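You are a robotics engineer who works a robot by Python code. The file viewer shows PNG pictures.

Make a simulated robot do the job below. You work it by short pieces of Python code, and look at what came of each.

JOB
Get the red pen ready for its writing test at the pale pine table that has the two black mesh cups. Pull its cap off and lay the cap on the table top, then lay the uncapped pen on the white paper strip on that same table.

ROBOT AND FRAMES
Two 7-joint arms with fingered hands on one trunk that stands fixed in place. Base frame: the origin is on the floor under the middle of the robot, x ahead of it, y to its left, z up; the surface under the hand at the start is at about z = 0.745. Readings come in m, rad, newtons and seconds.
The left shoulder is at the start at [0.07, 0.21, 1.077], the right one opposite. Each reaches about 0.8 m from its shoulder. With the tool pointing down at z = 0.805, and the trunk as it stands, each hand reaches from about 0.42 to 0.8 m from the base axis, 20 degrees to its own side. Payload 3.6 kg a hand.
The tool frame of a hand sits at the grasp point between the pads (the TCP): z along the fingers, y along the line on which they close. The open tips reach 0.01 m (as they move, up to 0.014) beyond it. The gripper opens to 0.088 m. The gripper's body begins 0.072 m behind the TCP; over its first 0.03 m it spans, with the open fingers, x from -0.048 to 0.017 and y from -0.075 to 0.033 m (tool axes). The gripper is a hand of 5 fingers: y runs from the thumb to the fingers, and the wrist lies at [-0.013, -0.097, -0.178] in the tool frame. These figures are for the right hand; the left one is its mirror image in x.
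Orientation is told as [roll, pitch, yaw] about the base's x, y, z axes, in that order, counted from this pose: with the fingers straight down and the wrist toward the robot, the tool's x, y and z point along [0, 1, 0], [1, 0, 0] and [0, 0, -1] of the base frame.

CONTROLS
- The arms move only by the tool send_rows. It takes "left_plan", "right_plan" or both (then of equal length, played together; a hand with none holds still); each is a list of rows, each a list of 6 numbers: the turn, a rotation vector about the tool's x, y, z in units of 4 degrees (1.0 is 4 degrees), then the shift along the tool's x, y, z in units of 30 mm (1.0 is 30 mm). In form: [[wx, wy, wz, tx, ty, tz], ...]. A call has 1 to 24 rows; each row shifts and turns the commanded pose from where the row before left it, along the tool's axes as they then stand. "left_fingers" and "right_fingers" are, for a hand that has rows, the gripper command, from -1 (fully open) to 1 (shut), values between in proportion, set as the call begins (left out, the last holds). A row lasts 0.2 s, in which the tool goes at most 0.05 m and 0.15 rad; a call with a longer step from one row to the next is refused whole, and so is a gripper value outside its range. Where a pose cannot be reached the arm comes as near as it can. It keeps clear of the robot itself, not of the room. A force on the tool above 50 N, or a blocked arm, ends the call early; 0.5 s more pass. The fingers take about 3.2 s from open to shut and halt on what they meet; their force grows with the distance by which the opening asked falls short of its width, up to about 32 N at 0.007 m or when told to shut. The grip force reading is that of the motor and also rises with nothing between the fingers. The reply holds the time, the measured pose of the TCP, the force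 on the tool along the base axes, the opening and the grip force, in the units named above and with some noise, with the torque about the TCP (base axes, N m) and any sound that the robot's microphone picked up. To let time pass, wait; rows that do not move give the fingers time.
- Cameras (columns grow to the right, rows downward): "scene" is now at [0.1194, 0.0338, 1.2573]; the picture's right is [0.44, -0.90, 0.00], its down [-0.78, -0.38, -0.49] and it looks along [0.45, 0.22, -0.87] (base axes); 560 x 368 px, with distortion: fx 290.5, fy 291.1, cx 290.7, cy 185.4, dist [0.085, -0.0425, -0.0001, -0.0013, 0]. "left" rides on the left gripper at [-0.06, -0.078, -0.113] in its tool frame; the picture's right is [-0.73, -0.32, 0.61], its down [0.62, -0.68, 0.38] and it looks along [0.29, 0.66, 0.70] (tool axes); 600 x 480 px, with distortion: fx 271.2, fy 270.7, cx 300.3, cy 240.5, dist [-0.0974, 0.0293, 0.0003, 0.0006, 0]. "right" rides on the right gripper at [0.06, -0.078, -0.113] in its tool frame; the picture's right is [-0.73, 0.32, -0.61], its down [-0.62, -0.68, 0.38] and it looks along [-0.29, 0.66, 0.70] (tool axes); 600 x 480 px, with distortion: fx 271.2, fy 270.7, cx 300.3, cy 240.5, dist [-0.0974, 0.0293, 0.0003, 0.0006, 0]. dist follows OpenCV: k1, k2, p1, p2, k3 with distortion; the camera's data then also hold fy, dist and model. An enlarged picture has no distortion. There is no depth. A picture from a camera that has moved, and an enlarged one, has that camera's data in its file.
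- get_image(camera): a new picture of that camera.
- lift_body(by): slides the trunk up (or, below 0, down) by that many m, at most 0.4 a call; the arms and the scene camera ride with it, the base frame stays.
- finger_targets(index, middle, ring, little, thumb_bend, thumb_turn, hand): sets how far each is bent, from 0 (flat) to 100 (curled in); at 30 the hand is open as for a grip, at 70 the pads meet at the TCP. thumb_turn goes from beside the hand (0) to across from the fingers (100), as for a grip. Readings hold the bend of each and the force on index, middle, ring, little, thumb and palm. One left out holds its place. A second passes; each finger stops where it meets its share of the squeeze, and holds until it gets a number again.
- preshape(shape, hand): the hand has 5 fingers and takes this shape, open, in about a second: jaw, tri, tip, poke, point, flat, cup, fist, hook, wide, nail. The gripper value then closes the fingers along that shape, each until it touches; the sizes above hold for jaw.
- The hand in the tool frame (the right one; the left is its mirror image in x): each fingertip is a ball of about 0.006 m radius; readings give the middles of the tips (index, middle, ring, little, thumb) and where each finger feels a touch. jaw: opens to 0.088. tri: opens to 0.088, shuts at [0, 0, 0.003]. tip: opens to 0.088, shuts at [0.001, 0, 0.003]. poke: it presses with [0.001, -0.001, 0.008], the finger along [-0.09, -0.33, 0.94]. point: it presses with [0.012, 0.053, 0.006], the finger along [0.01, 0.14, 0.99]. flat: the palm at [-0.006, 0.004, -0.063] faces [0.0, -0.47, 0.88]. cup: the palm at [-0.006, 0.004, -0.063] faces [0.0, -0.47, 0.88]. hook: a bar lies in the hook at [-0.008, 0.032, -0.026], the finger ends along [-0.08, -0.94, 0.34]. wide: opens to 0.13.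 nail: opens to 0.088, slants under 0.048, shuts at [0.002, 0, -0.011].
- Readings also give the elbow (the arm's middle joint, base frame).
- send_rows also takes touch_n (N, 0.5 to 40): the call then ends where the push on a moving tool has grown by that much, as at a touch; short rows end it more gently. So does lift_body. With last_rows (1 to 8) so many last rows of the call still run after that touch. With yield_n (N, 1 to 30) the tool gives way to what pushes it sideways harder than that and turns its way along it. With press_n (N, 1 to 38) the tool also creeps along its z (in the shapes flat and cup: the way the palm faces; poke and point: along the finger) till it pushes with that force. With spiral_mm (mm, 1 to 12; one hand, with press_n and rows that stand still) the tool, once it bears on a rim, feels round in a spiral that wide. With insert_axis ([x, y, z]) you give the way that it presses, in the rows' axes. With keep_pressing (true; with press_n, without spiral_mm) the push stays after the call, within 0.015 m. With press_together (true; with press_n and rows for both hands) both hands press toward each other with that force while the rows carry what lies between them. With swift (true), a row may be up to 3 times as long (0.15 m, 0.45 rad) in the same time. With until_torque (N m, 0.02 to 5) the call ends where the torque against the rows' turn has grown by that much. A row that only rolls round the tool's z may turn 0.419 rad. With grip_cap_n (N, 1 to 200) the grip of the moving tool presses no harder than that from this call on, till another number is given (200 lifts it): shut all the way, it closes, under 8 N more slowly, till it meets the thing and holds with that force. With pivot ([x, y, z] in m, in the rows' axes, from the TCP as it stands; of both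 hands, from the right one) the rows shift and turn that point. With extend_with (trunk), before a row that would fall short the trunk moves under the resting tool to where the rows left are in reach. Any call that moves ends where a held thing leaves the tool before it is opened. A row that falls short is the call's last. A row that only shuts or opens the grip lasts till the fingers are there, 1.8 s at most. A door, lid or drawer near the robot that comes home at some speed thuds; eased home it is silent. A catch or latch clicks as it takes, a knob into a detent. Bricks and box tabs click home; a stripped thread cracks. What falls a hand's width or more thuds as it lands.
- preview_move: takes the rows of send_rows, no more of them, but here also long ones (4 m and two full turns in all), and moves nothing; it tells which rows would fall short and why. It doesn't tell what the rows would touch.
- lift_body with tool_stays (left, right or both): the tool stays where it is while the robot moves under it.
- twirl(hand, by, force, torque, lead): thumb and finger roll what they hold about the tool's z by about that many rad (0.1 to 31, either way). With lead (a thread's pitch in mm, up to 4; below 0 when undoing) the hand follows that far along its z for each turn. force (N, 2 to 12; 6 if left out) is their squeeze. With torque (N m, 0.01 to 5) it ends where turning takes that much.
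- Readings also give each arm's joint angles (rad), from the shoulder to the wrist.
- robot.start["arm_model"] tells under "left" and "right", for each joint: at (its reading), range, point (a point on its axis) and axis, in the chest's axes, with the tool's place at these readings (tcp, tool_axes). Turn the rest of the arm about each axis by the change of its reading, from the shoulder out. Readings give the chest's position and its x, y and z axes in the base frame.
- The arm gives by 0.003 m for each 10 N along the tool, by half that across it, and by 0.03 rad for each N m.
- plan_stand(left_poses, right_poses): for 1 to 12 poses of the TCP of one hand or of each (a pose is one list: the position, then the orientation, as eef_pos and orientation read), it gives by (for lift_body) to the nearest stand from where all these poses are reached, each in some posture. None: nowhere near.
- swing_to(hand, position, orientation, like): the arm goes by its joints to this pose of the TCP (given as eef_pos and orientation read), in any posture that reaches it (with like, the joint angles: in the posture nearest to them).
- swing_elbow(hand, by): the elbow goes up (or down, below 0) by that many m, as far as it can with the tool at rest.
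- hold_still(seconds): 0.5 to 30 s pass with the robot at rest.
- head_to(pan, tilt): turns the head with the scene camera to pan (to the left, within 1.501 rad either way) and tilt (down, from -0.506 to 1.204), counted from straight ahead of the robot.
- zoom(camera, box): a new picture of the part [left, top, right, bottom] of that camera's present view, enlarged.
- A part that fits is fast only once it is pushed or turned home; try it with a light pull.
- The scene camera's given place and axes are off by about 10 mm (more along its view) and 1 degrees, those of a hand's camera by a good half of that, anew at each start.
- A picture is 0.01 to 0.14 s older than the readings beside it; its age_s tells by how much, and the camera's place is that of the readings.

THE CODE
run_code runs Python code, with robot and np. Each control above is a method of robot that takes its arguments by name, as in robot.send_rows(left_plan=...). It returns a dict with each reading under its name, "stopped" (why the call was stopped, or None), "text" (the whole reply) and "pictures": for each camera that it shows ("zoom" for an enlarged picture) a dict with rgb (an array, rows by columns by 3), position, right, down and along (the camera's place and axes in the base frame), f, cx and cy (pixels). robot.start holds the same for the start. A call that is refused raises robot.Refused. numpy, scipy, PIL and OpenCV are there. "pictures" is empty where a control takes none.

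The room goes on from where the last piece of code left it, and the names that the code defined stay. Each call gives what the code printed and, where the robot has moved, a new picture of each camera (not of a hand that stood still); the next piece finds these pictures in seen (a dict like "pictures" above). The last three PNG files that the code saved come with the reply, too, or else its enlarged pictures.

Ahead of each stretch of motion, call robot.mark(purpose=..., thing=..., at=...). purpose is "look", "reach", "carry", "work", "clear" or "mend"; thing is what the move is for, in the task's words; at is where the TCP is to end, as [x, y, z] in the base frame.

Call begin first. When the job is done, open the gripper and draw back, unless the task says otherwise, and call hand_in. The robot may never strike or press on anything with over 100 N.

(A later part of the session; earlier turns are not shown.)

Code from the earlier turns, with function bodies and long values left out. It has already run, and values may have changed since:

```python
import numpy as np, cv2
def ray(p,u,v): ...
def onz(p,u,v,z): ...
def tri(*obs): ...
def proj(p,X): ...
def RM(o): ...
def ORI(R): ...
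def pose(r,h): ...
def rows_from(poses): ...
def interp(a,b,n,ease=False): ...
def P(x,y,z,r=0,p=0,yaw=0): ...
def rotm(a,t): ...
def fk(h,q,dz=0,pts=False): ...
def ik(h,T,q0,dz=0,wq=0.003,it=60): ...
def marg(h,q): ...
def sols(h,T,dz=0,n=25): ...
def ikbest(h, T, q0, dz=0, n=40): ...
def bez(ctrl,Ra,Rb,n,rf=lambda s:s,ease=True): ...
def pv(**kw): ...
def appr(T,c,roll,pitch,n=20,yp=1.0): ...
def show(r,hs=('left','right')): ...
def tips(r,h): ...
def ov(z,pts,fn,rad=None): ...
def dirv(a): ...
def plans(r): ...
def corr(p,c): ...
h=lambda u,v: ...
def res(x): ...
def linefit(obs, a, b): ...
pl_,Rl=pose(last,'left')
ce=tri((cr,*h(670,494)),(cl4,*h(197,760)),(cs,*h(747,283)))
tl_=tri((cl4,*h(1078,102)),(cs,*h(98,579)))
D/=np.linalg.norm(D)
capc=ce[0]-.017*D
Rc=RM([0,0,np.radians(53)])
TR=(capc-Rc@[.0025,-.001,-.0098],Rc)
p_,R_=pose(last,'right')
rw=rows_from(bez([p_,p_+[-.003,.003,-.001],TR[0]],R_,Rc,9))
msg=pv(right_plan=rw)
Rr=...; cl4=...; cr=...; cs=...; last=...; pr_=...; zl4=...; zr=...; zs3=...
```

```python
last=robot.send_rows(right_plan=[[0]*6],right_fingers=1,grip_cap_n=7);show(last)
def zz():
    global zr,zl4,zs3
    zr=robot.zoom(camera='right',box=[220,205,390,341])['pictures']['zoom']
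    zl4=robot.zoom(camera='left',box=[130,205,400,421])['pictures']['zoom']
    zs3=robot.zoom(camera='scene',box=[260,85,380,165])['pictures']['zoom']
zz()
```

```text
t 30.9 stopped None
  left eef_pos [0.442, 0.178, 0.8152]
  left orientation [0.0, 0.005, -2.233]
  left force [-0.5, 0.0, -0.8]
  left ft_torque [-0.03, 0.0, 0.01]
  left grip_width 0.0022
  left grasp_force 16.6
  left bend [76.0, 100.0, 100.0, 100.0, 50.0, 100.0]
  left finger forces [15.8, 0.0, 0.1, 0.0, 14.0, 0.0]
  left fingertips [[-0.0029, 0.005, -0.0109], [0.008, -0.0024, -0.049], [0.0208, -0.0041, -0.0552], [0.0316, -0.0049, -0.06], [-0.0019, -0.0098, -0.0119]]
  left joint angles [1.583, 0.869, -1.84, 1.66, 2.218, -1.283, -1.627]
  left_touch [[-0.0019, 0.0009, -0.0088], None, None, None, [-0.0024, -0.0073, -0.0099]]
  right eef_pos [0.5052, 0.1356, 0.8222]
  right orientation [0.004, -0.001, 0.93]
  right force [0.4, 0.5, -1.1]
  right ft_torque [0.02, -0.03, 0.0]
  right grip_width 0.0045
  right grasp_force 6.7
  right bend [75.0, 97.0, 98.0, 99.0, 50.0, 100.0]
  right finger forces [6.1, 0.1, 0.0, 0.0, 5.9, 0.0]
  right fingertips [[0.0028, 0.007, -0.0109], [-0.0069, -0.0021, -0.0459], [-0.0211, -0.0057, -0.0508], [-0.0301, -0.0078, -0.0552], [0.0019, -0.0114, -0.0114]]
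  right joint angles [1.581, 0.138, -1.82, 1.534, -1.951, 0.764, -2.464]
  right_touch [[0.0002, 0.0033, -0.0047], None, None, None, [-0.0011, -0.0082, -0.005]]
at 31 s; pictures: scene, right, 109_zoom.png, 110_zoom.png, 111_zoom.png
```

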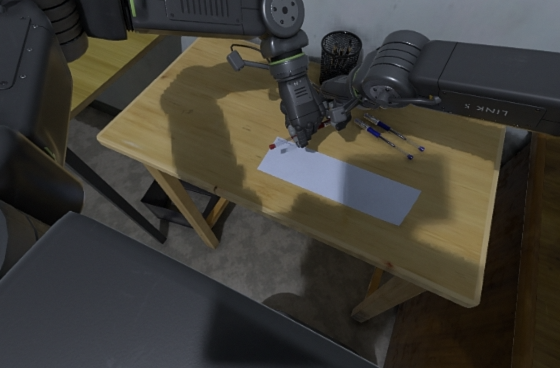

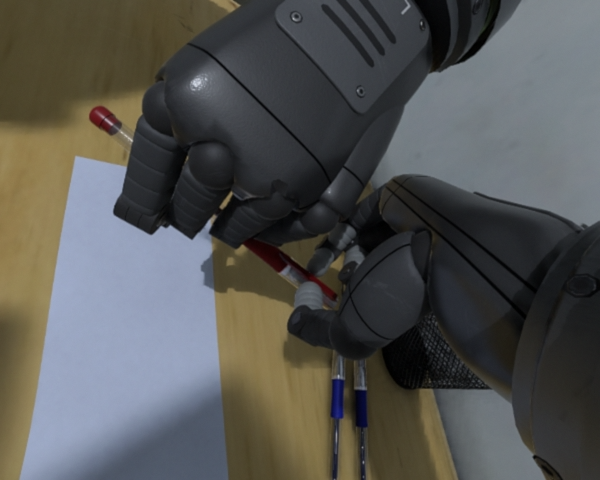

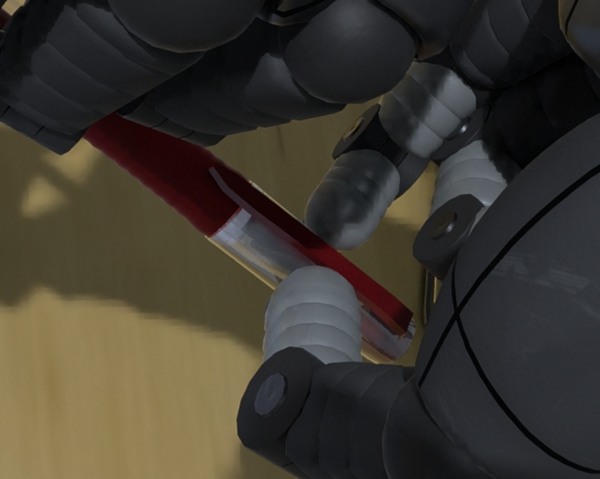

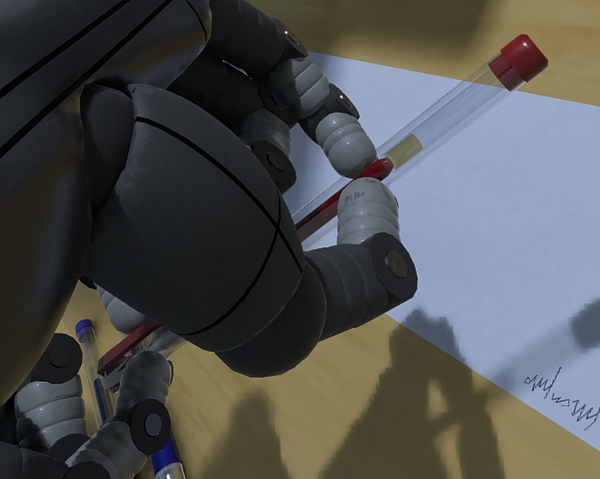

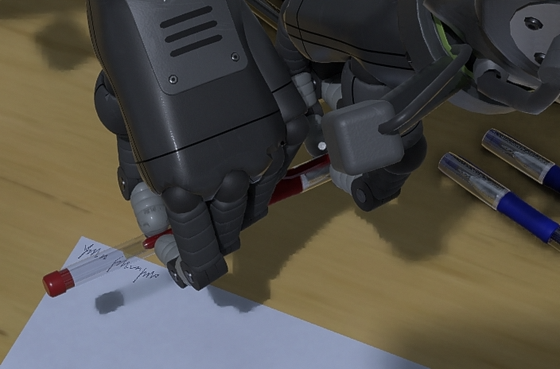

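```python
zr=robot.zoom(camera='right',box=[265,230,365,310])['pictures']['zoom']
zl4=robot.zoom(camera='left',box=[145,335,245,415])['pictures']['zoom']
zs3=robot.zoom(camera='scene',box=[280,110,350,156])['pictures']['zoom']
cr,cl4,cs=corr(zr,'right'),corr(zl4,'left'),corr(zs3,'scene')
tr=tips(last,'right');pr_,Rr=pose(last,'right')
tc=[pr_+Rr@np.array(t) for t in last['right_touch'] if t]
for z,n in ((cr,'a.png'),(cl4,'b.png'),(cs,'c.png')): ov(z,[tr[0],tr[4]]+tc,n,[.006,.006,0,0])
```

```text
at 31 s; pictures: a.png, b.png, c.png
```

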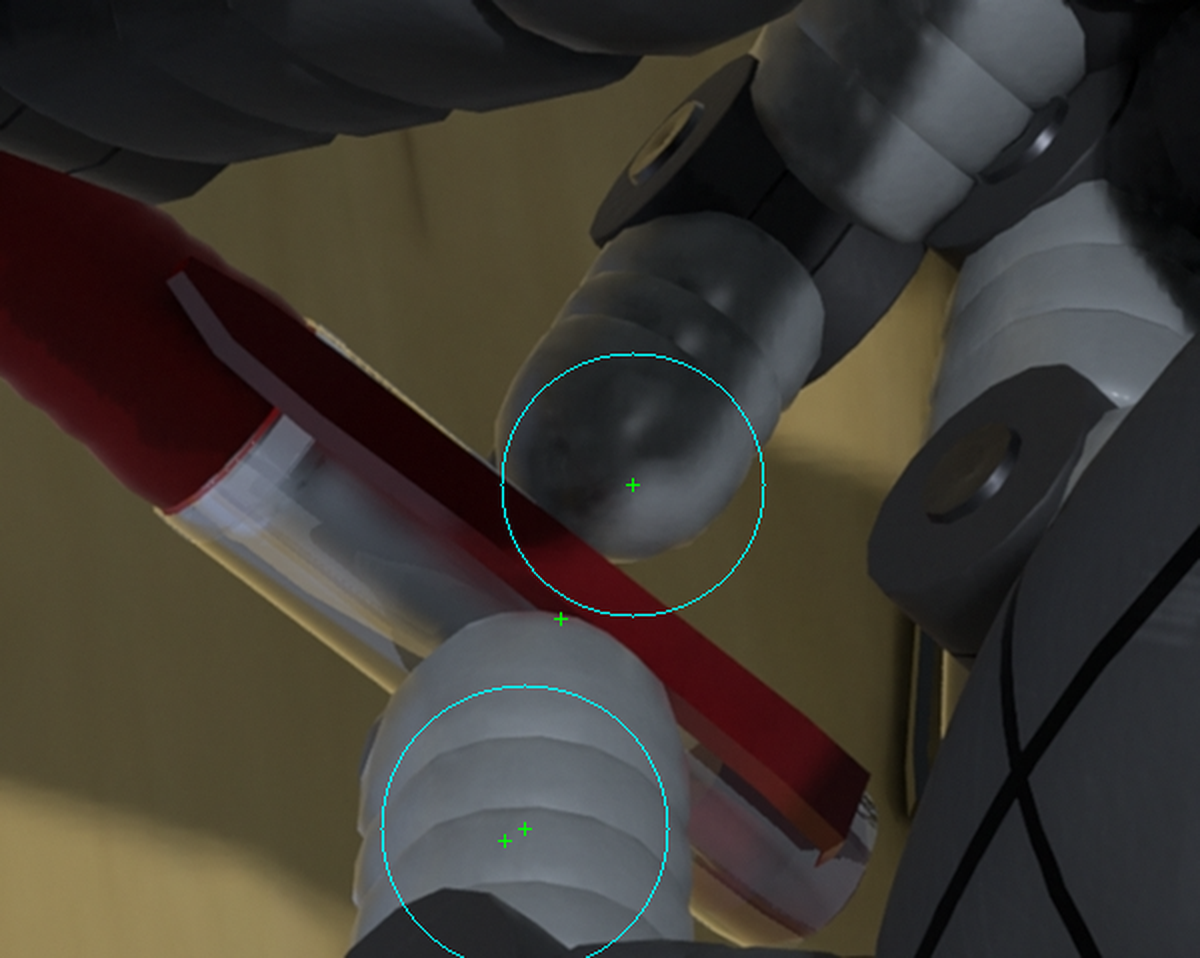

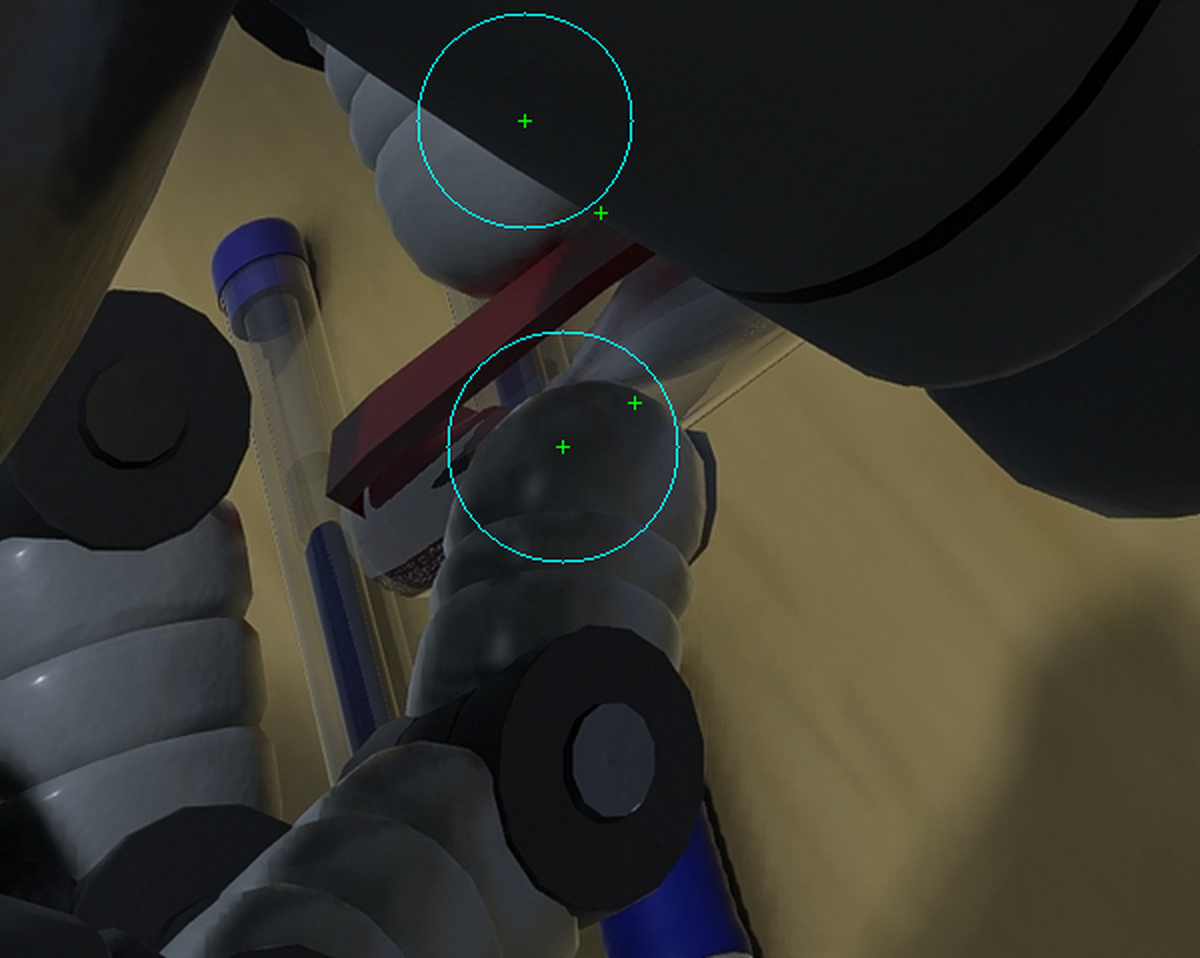

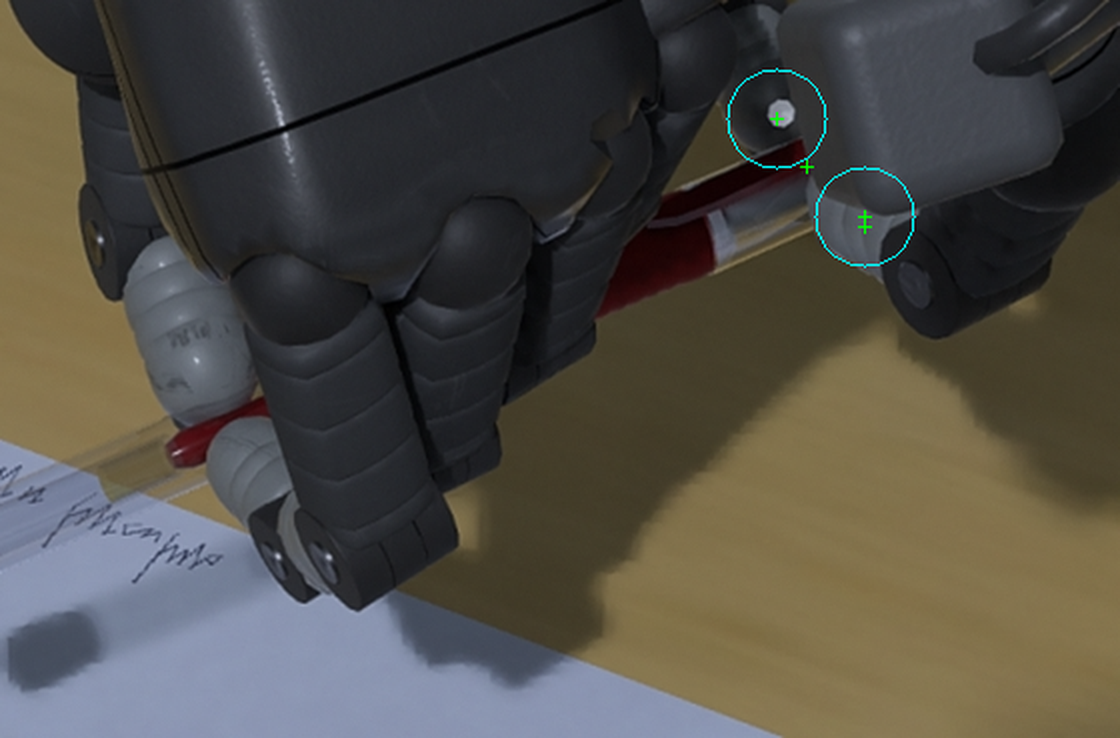

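```python
f=lambda X:(Rr.T@(X[0]-pr_),X[1])
print('index',f(tri((cr,*h(622,435)),(cl4,*h(578,498)))))
print('thumb',f(tri((cr,*h(532,762)),(cl4,*h(490,185)))))
print('capend',f(tri((cr,*h(833,872)),(cl4,*h(385,540)))))
print('clip',f(tri((cr,*h(858,808)),(cl4,*h(330,463)))))
pl_,Rl=pose(last,'left');pin=pl_+Rl@[-.0025,-.003,-.0097];print('pin',Rr.T@(pin-pr_))
```

```text
index (array([ 0.0035,  0.0097, -0.0103]), [np.float64(0.0003), np.float64(0.0003)])
thumb (array([ 0.002 , -0.0083, -0.0124]), [np.float64(0.0012), np.float64(0.0012)])
capend (array([-0.018 ,  0.0012, -0.0069]), [np.float64(0.0009), np.float64(0.0009)])
clip (array([-0.0132, -0.0003, -0.0132]), [np.float64(0.0005), np.float64(0.0005)])
pin [ 0.0785 -0.0008 -0.0024]
at 31 s; pictures: none, as the robot has not moved
```

```python
p_,R_=pose(last,'right')
robot.mark(purpose='work',thing='cap of the red pen',at=[float(a) for a in p_-.05*R_[:,0]])
last=robot.send_rows(right_plan=[[0]*6],right_fingers=1,grip_cap_n=12);show(last)
zz()
```

```text
t 31.6 stopped None
  left eef_pos [0.4419, 0.1779, 0.8151]
  left orientation [0.0, 0.005, -2.233]
  left force [-0.8, -0.7, 1.1]
  left ft_torque [0.0, 0.01, 0.01]
  left grip_width 0.0017
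  left grasp_force 16.3
  left bend [75.0, 100.0, 100.0, 100.0, 50.0, 100.0]
  left finger forces [16.3, 0.1, 0.0, 0.0, 13.7, 0.1]
  left fingertips [[-0.0027, 0.0049, -0.0102], [0.008, -0.0024, -0.049], [0.0208, -0.0041, -0.0552], [0.0316, -0.0049, -0.06], [-0.0021, -0.0093, -0.0112]]
  left joint angles [1.583, 0.869, -1.84, 1.66, 2.218, -1.283, -1.627]
  left_touch [[-0.0019, 0.0014, -0.0087], None, None, None, [-0.0018, -0.0066, -0.0095]]
  right eef_pos [0.5054, 0.1357, 0.8223]
  right orientation [0.004, -0.004, 0.926]
  right force [-0.1, 0.5, 0.4]
  right ft_torque [0.06, 0.01, -0.08]
  right grip_width 0.0027
  right grasp_force 12.2
  right bend [75.0, 100.0, 100.0, 100.0, 50.0, 100.0]
  right finger forces [11.1, 0.0, 0.1, 0.0, 10.5, 0.0]
  right fingertips [[0.0044, 0.006, -0.0086], [-0.0079, -0.0022, -0.0479], [-0.0208, -0.0049, -0.055], [-0.0307, -0.005, -0.0576], [0.0019, -0.0114, -0.0114]]
  right joint angles [1.581, 0.136, -1.82, 1.534, -1.951, 0.764, -2.463]
  right_touch [[0.0043, 0.0025, -0.0049], None, None, None, [-0.0009, -0.0082, -0.0046]]
at 32 s; pictures: scene, 117_zoom.png, 118_zoom.png, 119_zoom.png
```

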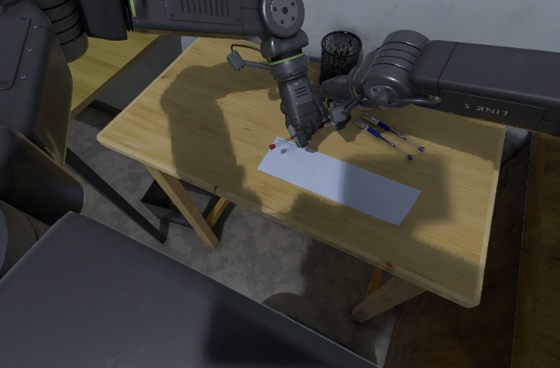

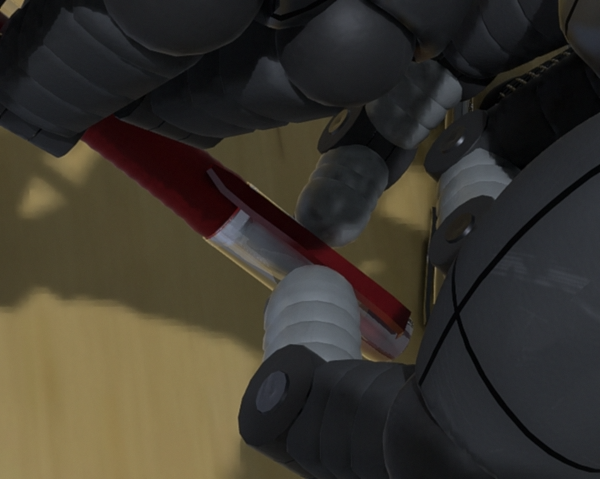

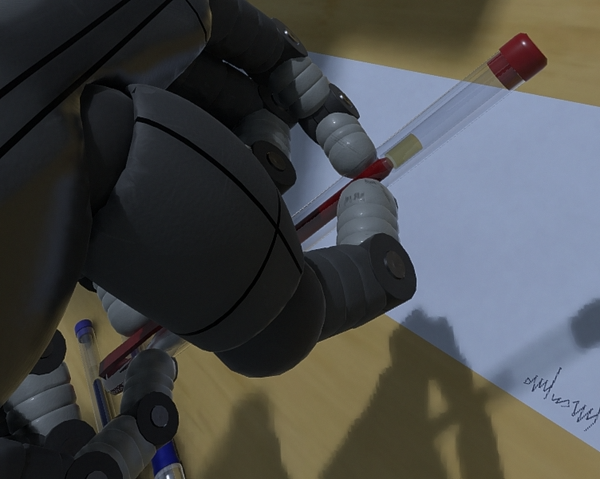

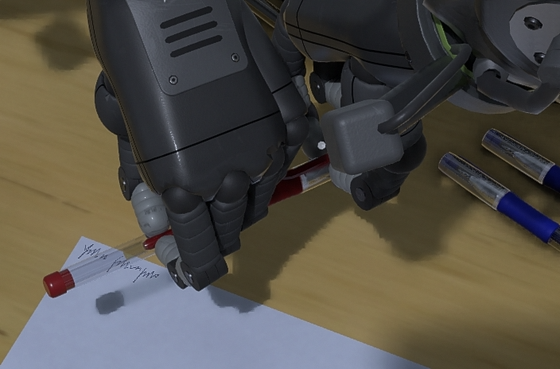

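```python
dpull=np.array([-1,0.01,-.04]);dpull/=np.linalg.norm(dpull)
last=robot.send_rows(right_plan=[[0,0,0]+[float(a) for a in dpull*.003/.03]]*4);show(last)
print([l for l in last['text'].split('\n') if 'sound' in l or 'heard' in l or 'click' in l])
zz()
```

```text
t 33.0 stopped None
  left eef_pos [0.4434, 0.1793, 0.8147]
  left orientation [0.0, 0.006, -2.23]
  left force [2.6, -2.2, -0.2]
  left ft_torque [0.02, 0.06, 0.02]
  left grip_width 0.0016
  left grasp_force 15.8
  left bend [75.0, 100.0, 100.0, 100.0, 50.0, 100.0]
  left finger forces [16.6, 0.1, 0.0, 0.0, 13.5, 0.0]
  left fingertips [[-0.0027, 0.0049, -0.0102], [0.008, -0.0024, -0.049], [0.0208, -0.0041, -0.0552], [0.0316, -0.0049, -0.06], [-0.0012, -0.0105, -0.0108]]
  left joint angles [1.583, 0.866, -1.84, 1.656, 2.218, -1.285, -1.625]
  left_touch [[-0.002, 0.0009, -0.0074], None, None, None, [-0.0006, -0.0069, -0.0099]]
  right eef_pos [0.5163, 0.1294, 0.8222]
  right orientation [0.007, -0.005, 0.926]
  right force [-2.3, 2.7, 0.4]
  right ft_torque [0.0, -0.01, -0.09]
  right grip_width 0.0022
  right grasp_force 12.0
  right bend [75.0, 100.0, 100.0, 100.0, 50.0, 100.0]
  right finger forces [11.4, 0.0, 0.1, 0.0, 10.7, 0.1]
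  right fingertips [[0.0047, 0.0065, -0.0085], [-0.0079, -0.0022, -0.0479], [-0.0209, -0.0037, -0.0549], [-0.0305, -0.0047, -0.0586], [0.0032, -0.0113, -0.0113]]
  right joint angles [1.581, 0.154, -1.819, 1.517, -1.923, 0.754, -2.506]
  right_touch [[0.006, 0.0023, -0.0035], None, None, None, [-0.0003, -0.0074, -0.0039]]
[]
at 33 s; pictures: scene, right, 122_zoom.png, 123_zoom.png, 124_zoom.png
```

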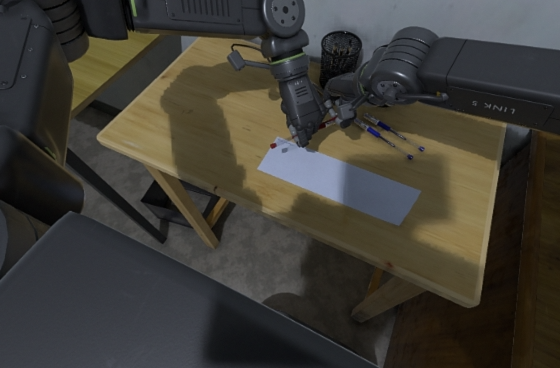

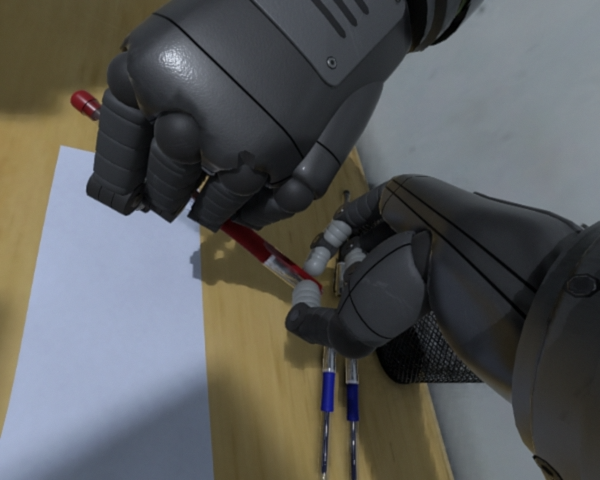

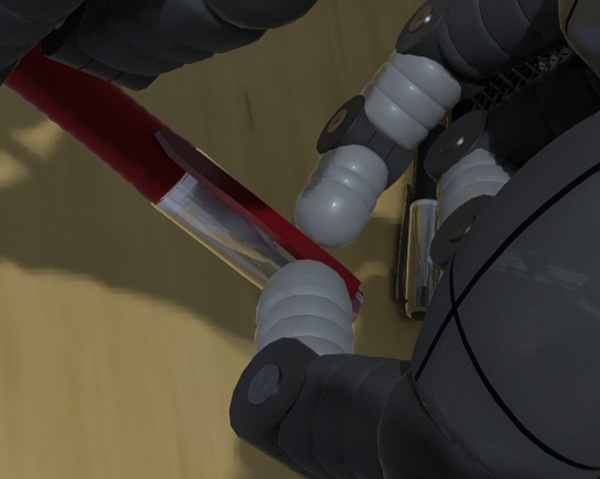

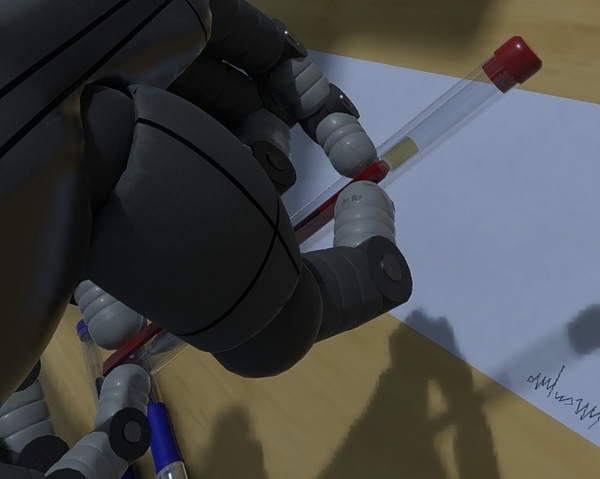

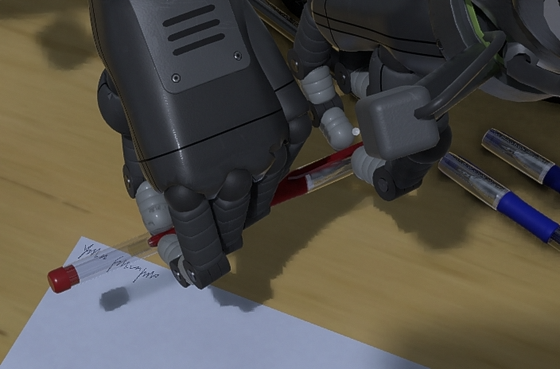

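```python
p_,R_=pose(last,'right')
robot.mark(purpose='mend',thing='cap of the red pen',at=[float(a) for a in p_+R_@[.011,0,.006]])
last=robot.send_rows(right_plan=[[0]*6]*2+[[0,0,0,.0037/.03,-.0003/.03,.002/.03]]*3,right_fingers=0.55);show(last)
def zc():
    global cr,cl4,pr_,Rr,tr
    cr=corr(robot.zoom(camera='right',box=[260,230,370,318])['pictures']['zoom'],'right')
    cl4=corr(robot.zoom(camera='left',box=[145,335,245,415])['pictures']['zoom'],'left')
    tr=tips(last,'right');pr_,Rr=pose(last,'right')
    for z,n in ((cr,'a.png'),(cl4,'b.png')): ov(z,[tr[0],tr[4],(tr[0]+tr[4])/2],n,[.006,.006,0])
zc()
```

```text
t 36.0 stopped None
  left eef_pos [0.4431, 0.1795, 0.8142]
  left orientation [-0.001, 0.006, -2.232]
  left force [0.0, -0.4, 0.1]
  left ft_torque [0.0, -0.02, -0.01]
  left grip_width 0.0016
  left grasp_force 15.6
  left bend [76.0, 100.0, 100.0, 100.0, 50.0, 100.0]
  left finger forces [14.3, 0.1, 0.0, 0.1, 13.3, 0.1]
  left fingertips [[-0.0028, 0.0054, -0.0108], [0.008, -0.0024, -0.049], [0.0208, -0.0041, -0.0552], [0.0316, -0.0049, -0.06], [-0.002, -0.0103, -0.0108]]
  left joint angles [1.583, 0.869, -1.84, 1.66, 2.218, -1.283, -1.627]
  left_touch [[-0.0032, 0.0005, -0.0098], None, None, None, [-0.0023, -0.0074, -0.0105]]
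  right eef_pos [0.5083, 0.134, 0.8164]
  right orientation [0.006, -0.004, 0.93]
  right force [1.1, -0.3, -0.6]
  right ft_torque [0.01, 0.0, 0.0]
  right grip_width 0.0203
  right grasp_force 0.1
  right bend [71.0, 93.0, 95.0, 96.0, 50.0, 100.0]
  right finger forces [0.0, 0.1, 0.0, 0.1, 0.0, 0.0]
  right fingertips [[0.0017, 0.0155, -0.0102], [-0.0076, -0.0029, -0.0395], [-0.0196, -0.0054, -0.0475], [-0.0303, -0.006, -0.0524], [0.0018, -0.017, -0.0109]]
  right joint angles [1.573, 0.141, -1.826, 1.534, -1.96, 0.757, -2.466]
at 36 s; pictures: scene, right, a.png, b.png
```

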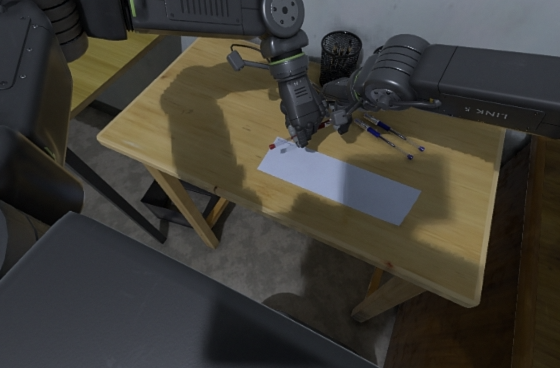

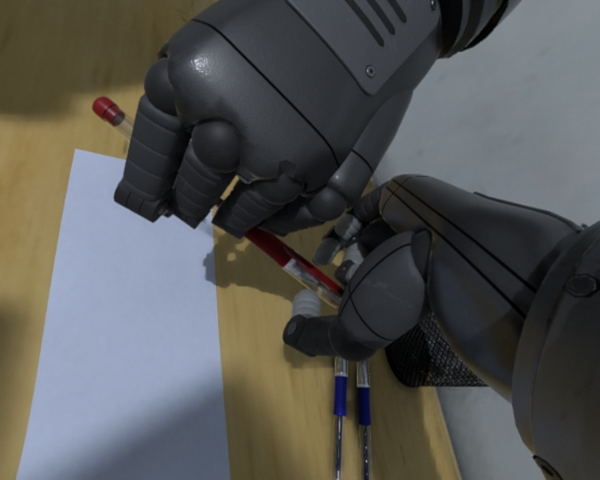

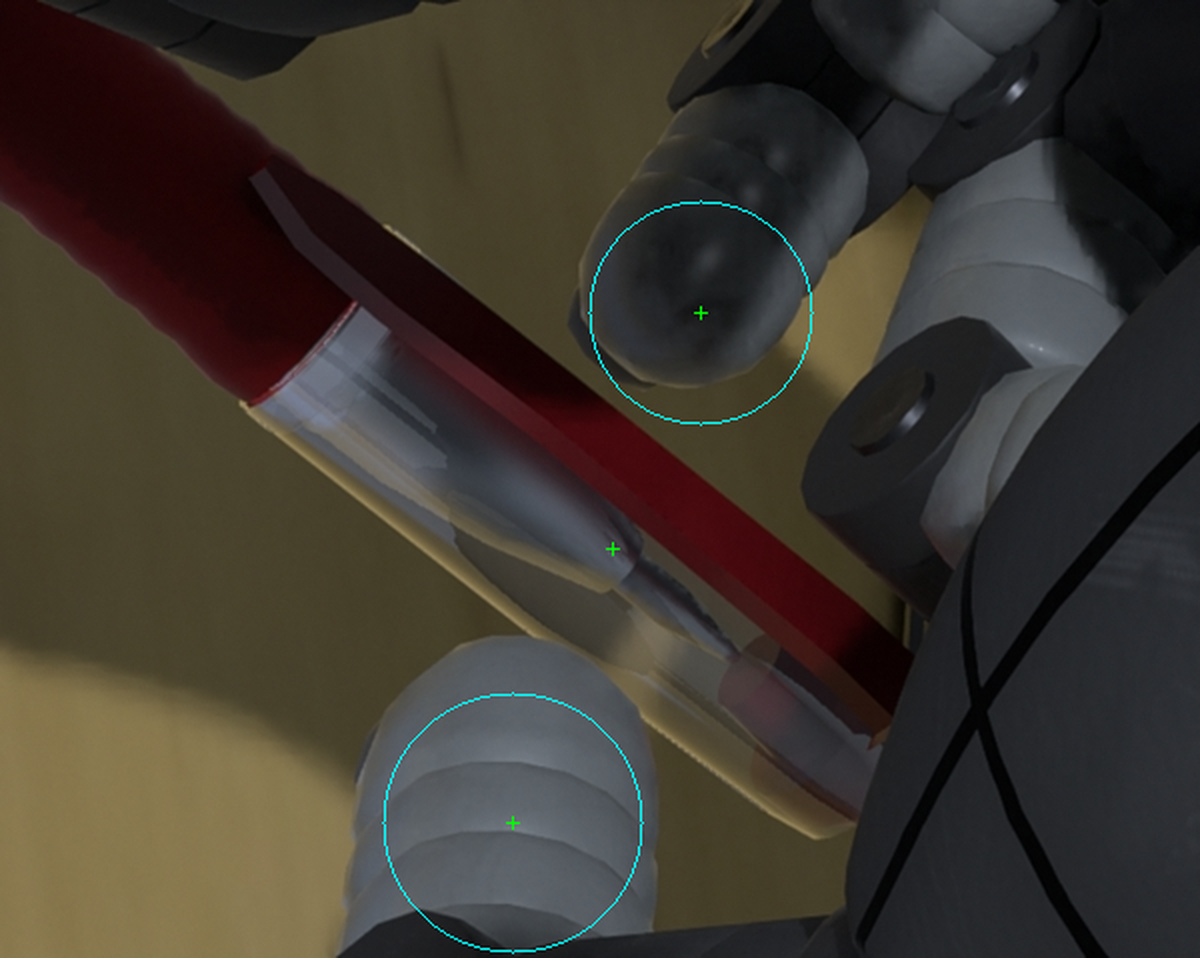

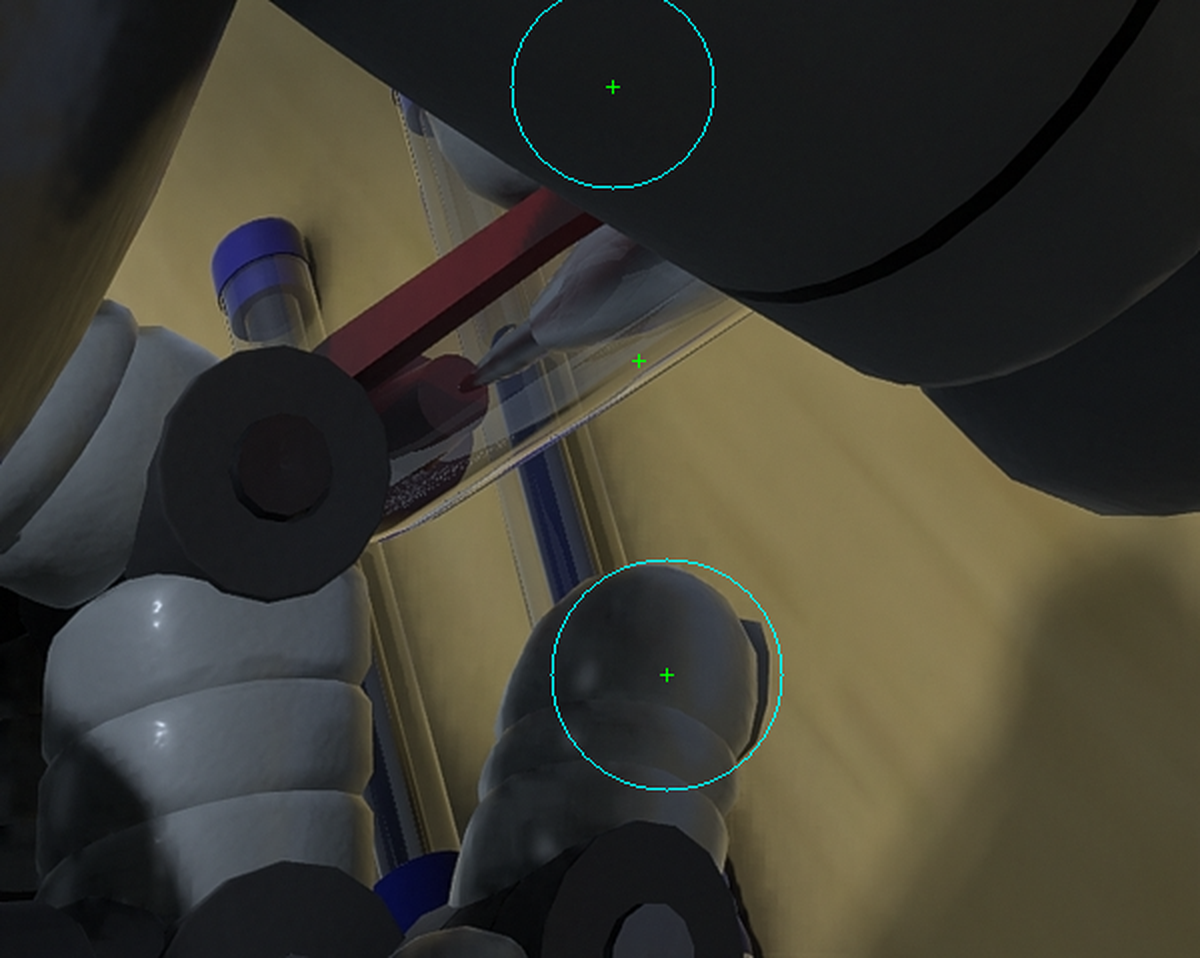

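```python
f=lambda X:(Rr.T@(X[0]-pr_),X[1])
print('index',f(tri((cr,*h(690,277)),(cl4,*h(643,680)))))
print('thumb',f(tri((cr,*h(512,770)),(cl4,*h(545,98)))))
print('nib base',f(tri((cr,*h(630,570)),(cl4,*h(530,337)))))
print('nib tip',f(tri((cr,*h(737,662)),(cl4,*h(462,388)))))
pl_,Rl=pose(last,'left');pin=pl_+Rl@[-.0025,-.003,-.0097];print('pin',Rr.T@(pin-pr_))
```

```text
index (array([ 0.0034,  0.0159, -0.012 ]), [np.float64(0.0007), np.float64(0.0007)])
thumb (array([ 0.0034, -0.016 , -0.0146]), [np.float64(0.0015), np.float64(0.0015)])
nib base (array([ 0.0014, -0.0032, -0.0149]), [np.float64(0.0016), np.float64(0.0016)])
nib tip (array([-0.0056, -0.0036, -0.0149]), [np.float64(0.0012), np.float64(0.0012)])
pin [ 0.0819  0.0005 -0.007 ]
at 36 s; pictures: none, as the robot has not moved
```

```python
z0=last['right_eef_pos'][2]
last=robot.send_rows(right_plan=[[0,0,0,0,-.0007/.03,-.002/.03]]);print(last['right_eef_pos'],last['right_eef_pos'][2]-z0,last['left_eef_pos'])
if .001<last['right_eef_pos'][2]-z0<.0035:
    last=robot.send_rows(right_plan=[[0]*6],right_fingers=1,grip_cap_n=7);show(last)
zc()
```

```text
[0.5066, 0.1328, 0.8189] 0.0024999999999999467 [0.4431, 0.1794, 0.8142]
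t 38.3 stopped None
  left eef_pos [0.443, 0.1795, 0.8142]
  left orientation [-0.001, 0.006, -2.232]
  left force [-0.8, -0.2, -0.1]
  left ft_torque [-0.01, -0.01, -0.01]
  left grip_width 0.0017
  left grasp_force 16.3
  left bend [76.0, 100.0, 100.0, 100.0, 50.0, 100.0]
  left finger forces [15.3, 0.0, 0.0, 0.0, 13.9, 0.0]
  left fingertips [[-0.0028, 0.0054, -0.0108], [0.008, -0.0024, -0.049], [0.0208, -0.0041, -0.0552], [0.0316, -0.0049, -0.06], [-0.002, -0.0103, -0.0108]]
  left joint angles [1.583, 0.869, -1.84, 1.66, 2.218, -1.283, -1.627]
  left_touch [[-0.0023, 0.0006, -0.0084], None, None, None, [-0.002, -0.0065, -0.0102]]
  right eef_pos [0.5067, 0.1329, 0.819]
  right orientation [0.006, -0.004, 0.93]
  right force [0.3, -0.8, 0.4]
  right ft_torque [0.01, 0.02, -0.03]
  right grip_width 0.0068
  right grasp_force 6.8
  right bend [75.0, 98.0, 99.0, 100.0, 50.0, 100.0]
  right finger forces [5.1, 0.1, 0.0, 0.0, 5.0, 0.0]
  right fingertips [[0.0045, 0.007, -0.011], [-0.0057, -0.0026, -0.0464], [-0.0218, -0.0061, -0.0524], [-0.0304, -0.007, -0.0556], [0.0022, -0.012, -0.012]]
  right joint angles [1.576, 0.147, -1.824, 1.539, -1.958, 0.761, -2.464]
  right_touch [[0.0044, 0.0038, -0.0104], None, None, None, [0.0022, -0.0071, -0.0122]]
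at 38 s; pictures: scene, right, a.png, b.png
```

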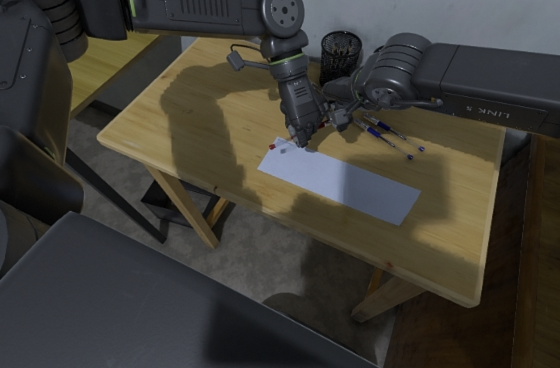

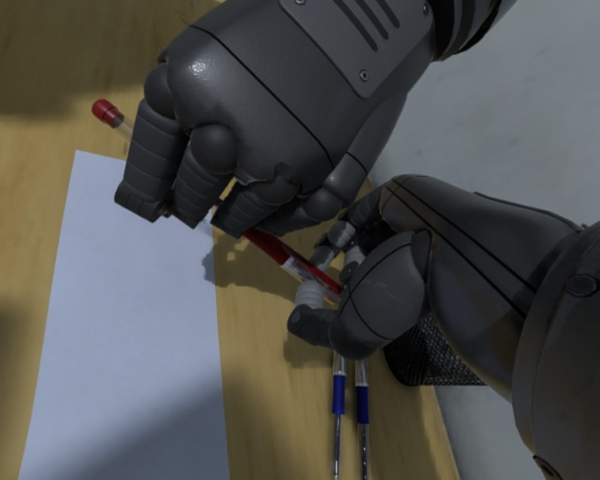

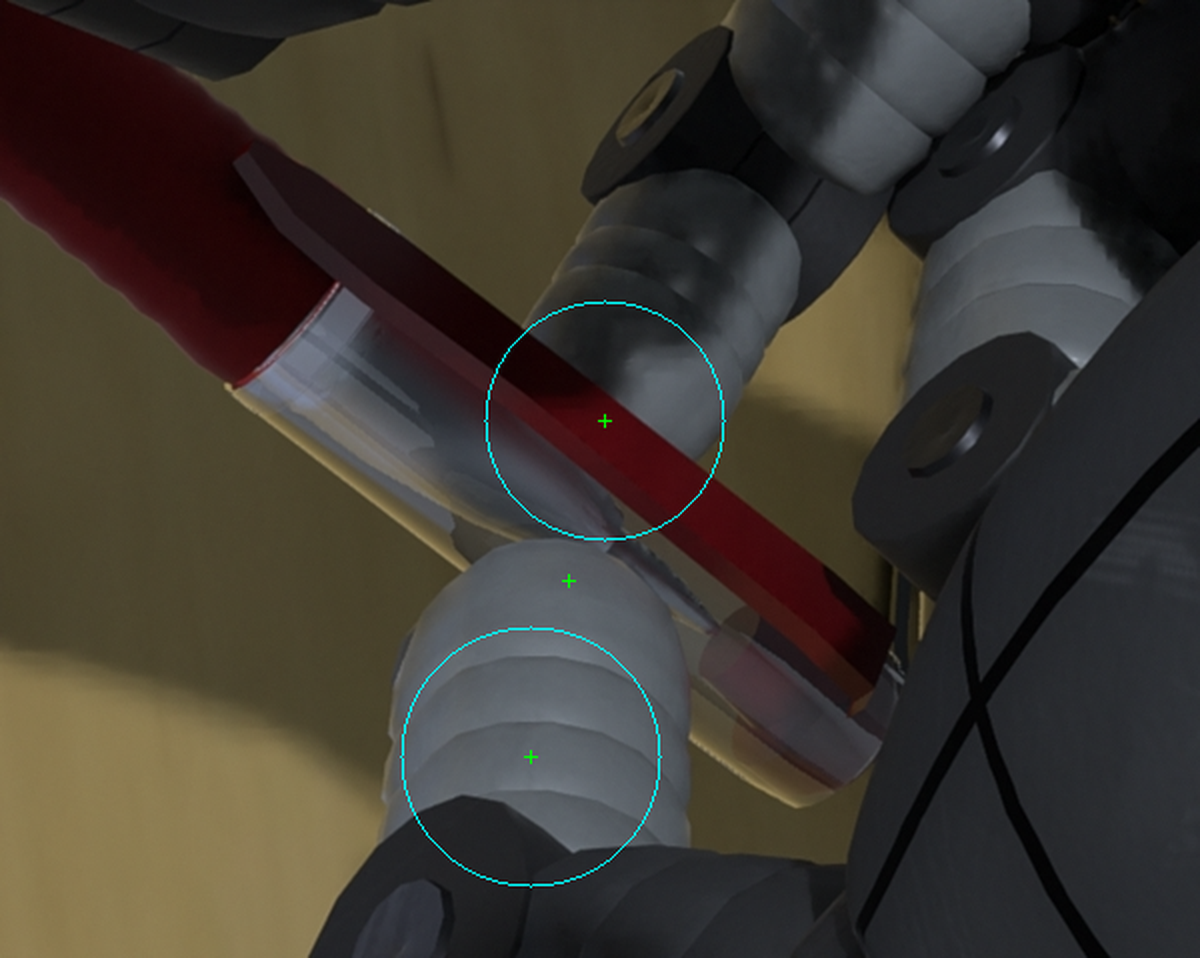

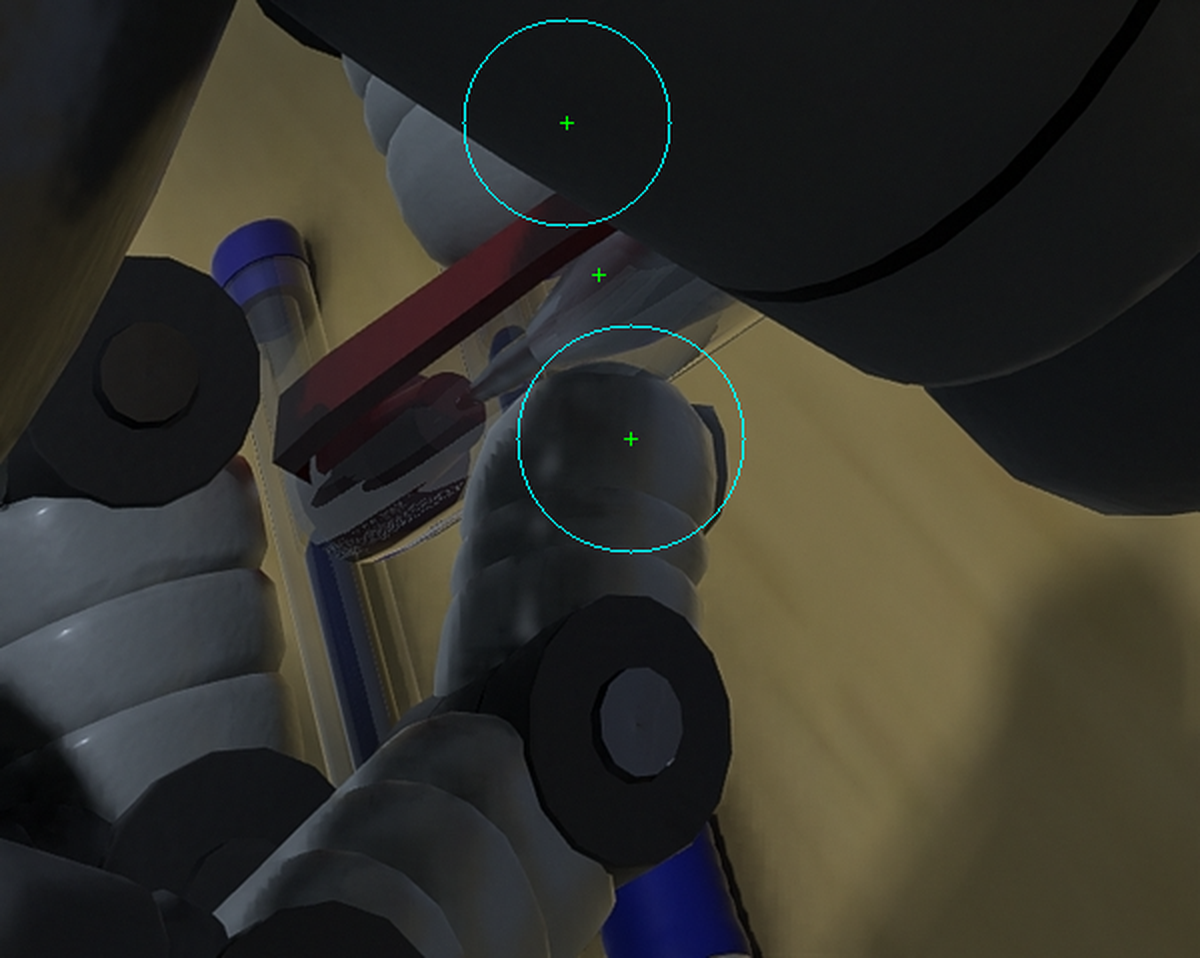

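```python
p_,R_=pose(last,'right');pl_,Rl=pose(last,'left');pin=pl_+Rl@[-.0025,-.003,-.009]
dpull=np.array([.003,-.002,-.0113])-R_.T@(pin-p_);dpull/=np.linalg.norm(dpull);print(dpull)
robot.mark(purpose='work',thing='cap of the red pen',at=[float(a) for a in p_+.045*R_@dpull])
last=robot.send_rows(right_plan=[[0]*6],right_fingers=1,grip_cap_n=13);show(last,['right'])
t=last.get('right_touch')
if t and t[0] and t[4] and t[0][2]<-.0075 and last['right_finger forces'][4]>8:
    last=robot.send_rows(right_plan=[[0,0,0]+[float(a) for a in dpull*.003/.03]]*4);show(last)
    print([l for l in last['text'].split('\n') if not l.startswith(('left','right'))])
zz()
```

```text
[-0.9939 -0.0544 -0.0961]
t 39.0 stopped None
  right eef_pos [0.507, 0.1328, 0.8191]
  right orientation [0.006, -0.003, 0.927]
  right force [3.3, -0.1, 0.5]
  right ft_torque [0.03, -0.02, -0.07]
  right grip_width 0.0046
  right grasp_force 13.3
  right bend [75.0, 100.0, 100.0, 100.0, 50.0, 100.0]
  right finger forces [12.5, 0.0, 0.0, 0.0, 11.6, 0.0]
  right fingertips [[0.0063, 0.0067, -0.0099], [-0.0066, -0.0022, -0.0481], [-0.0198, -0.0047, -0.0537], [-0.0306, -0.0048, -0.0597], [0.0021, -0.011, -0.0117]]
  right joint angles [1.576, 0.147, -1.822, 1.539, -1.958, 0.761, -2.463]
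  right_touch [[0.0065, 0.0035, -0.0097], None, None, None, [0.0021, -0.0064, -0.0121]]
t 40.4 stopped None
  left eef_pos [0.4431, 0.1795, 0.8142]
  left orientation [-0.001, 0.006, -2.232]
  left force [-0.3, 0.3, -0.5]
  left ft_torque [-0.01, 0.01, 0.01]
  left grip_width 0.0017
  left grasp_force 15.7
  left bend [76.0, 100.0, 100.0, 100.0, 50.0, 100.0]
  left finger forces [16.5, 0.0, 0.0, 0.0, 14.0, 0.1]
  left fingertips [[-0.0028, 0.0054, -0.0108], [0.008, -0.0024, -0.049], [0.0208, -0.0041, -0.0552], [0.0316, -0.0049, -0.06], [-0.002, -0.0103, -0.0108]]
  left joint angles [1.583, 0.869, -1.84, 1.66, 2.218, -1.283, -1.627]
  left_touch [[-0.0016, 0.001, -0.0091], None, None, None, [-0.0023, -0.0069, -0.0101]]
  right eef_pos [0.516, 0.1256, 0.8192]
  right orientation [0.005, -0.003, 0.928]
  right force [0.1, -1.0, 0.9]
  right ft_torque [-0.02, -0.04, 0.01]
  right grip_width 0.0045
  right grasp_force 13.1
  right bend [75.0, 100.0, 100.0, 100.0, 50.0, 100.0]
  right finger forces [11.8, 0.1, 0.1, 0.1, 11.9, 0.1]
  right fingertips [[0.0034, 0.0064, -0.0092], [-0.0066, -0.0022, -0.0481], [-0.021, -0.0033, -0.0554], [-0.0306, -0.0048, -0.0597], [0.003, -0.0108, -0.0124]]
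  right joint angles [1.576, 0.161, -1.822, 1.522, -1.93, 0.749, -2.508]
  right_touch [[0.0027, 0.0029, -0.0101], None, None, None, [0.0025, -0.0067, -0.0124]]
['t: 40.4', 'trunk travel left (down, up): [-0.611, 0.329]', 'chest position: [0.0041, 0.0001, 1.0752]', 'chest axes: [[1.0, 0.0, -0.0033], [0.0, 1.0, -0.0011], [0.0033, 0.0011, 1.0]]', 'head pan, tilt: [0.45, 1.051]', 'heard: pop']
at 40 s; pictures: scene, right, 137_zoom.png, 138_zoom.png, 139_zoom.png
```

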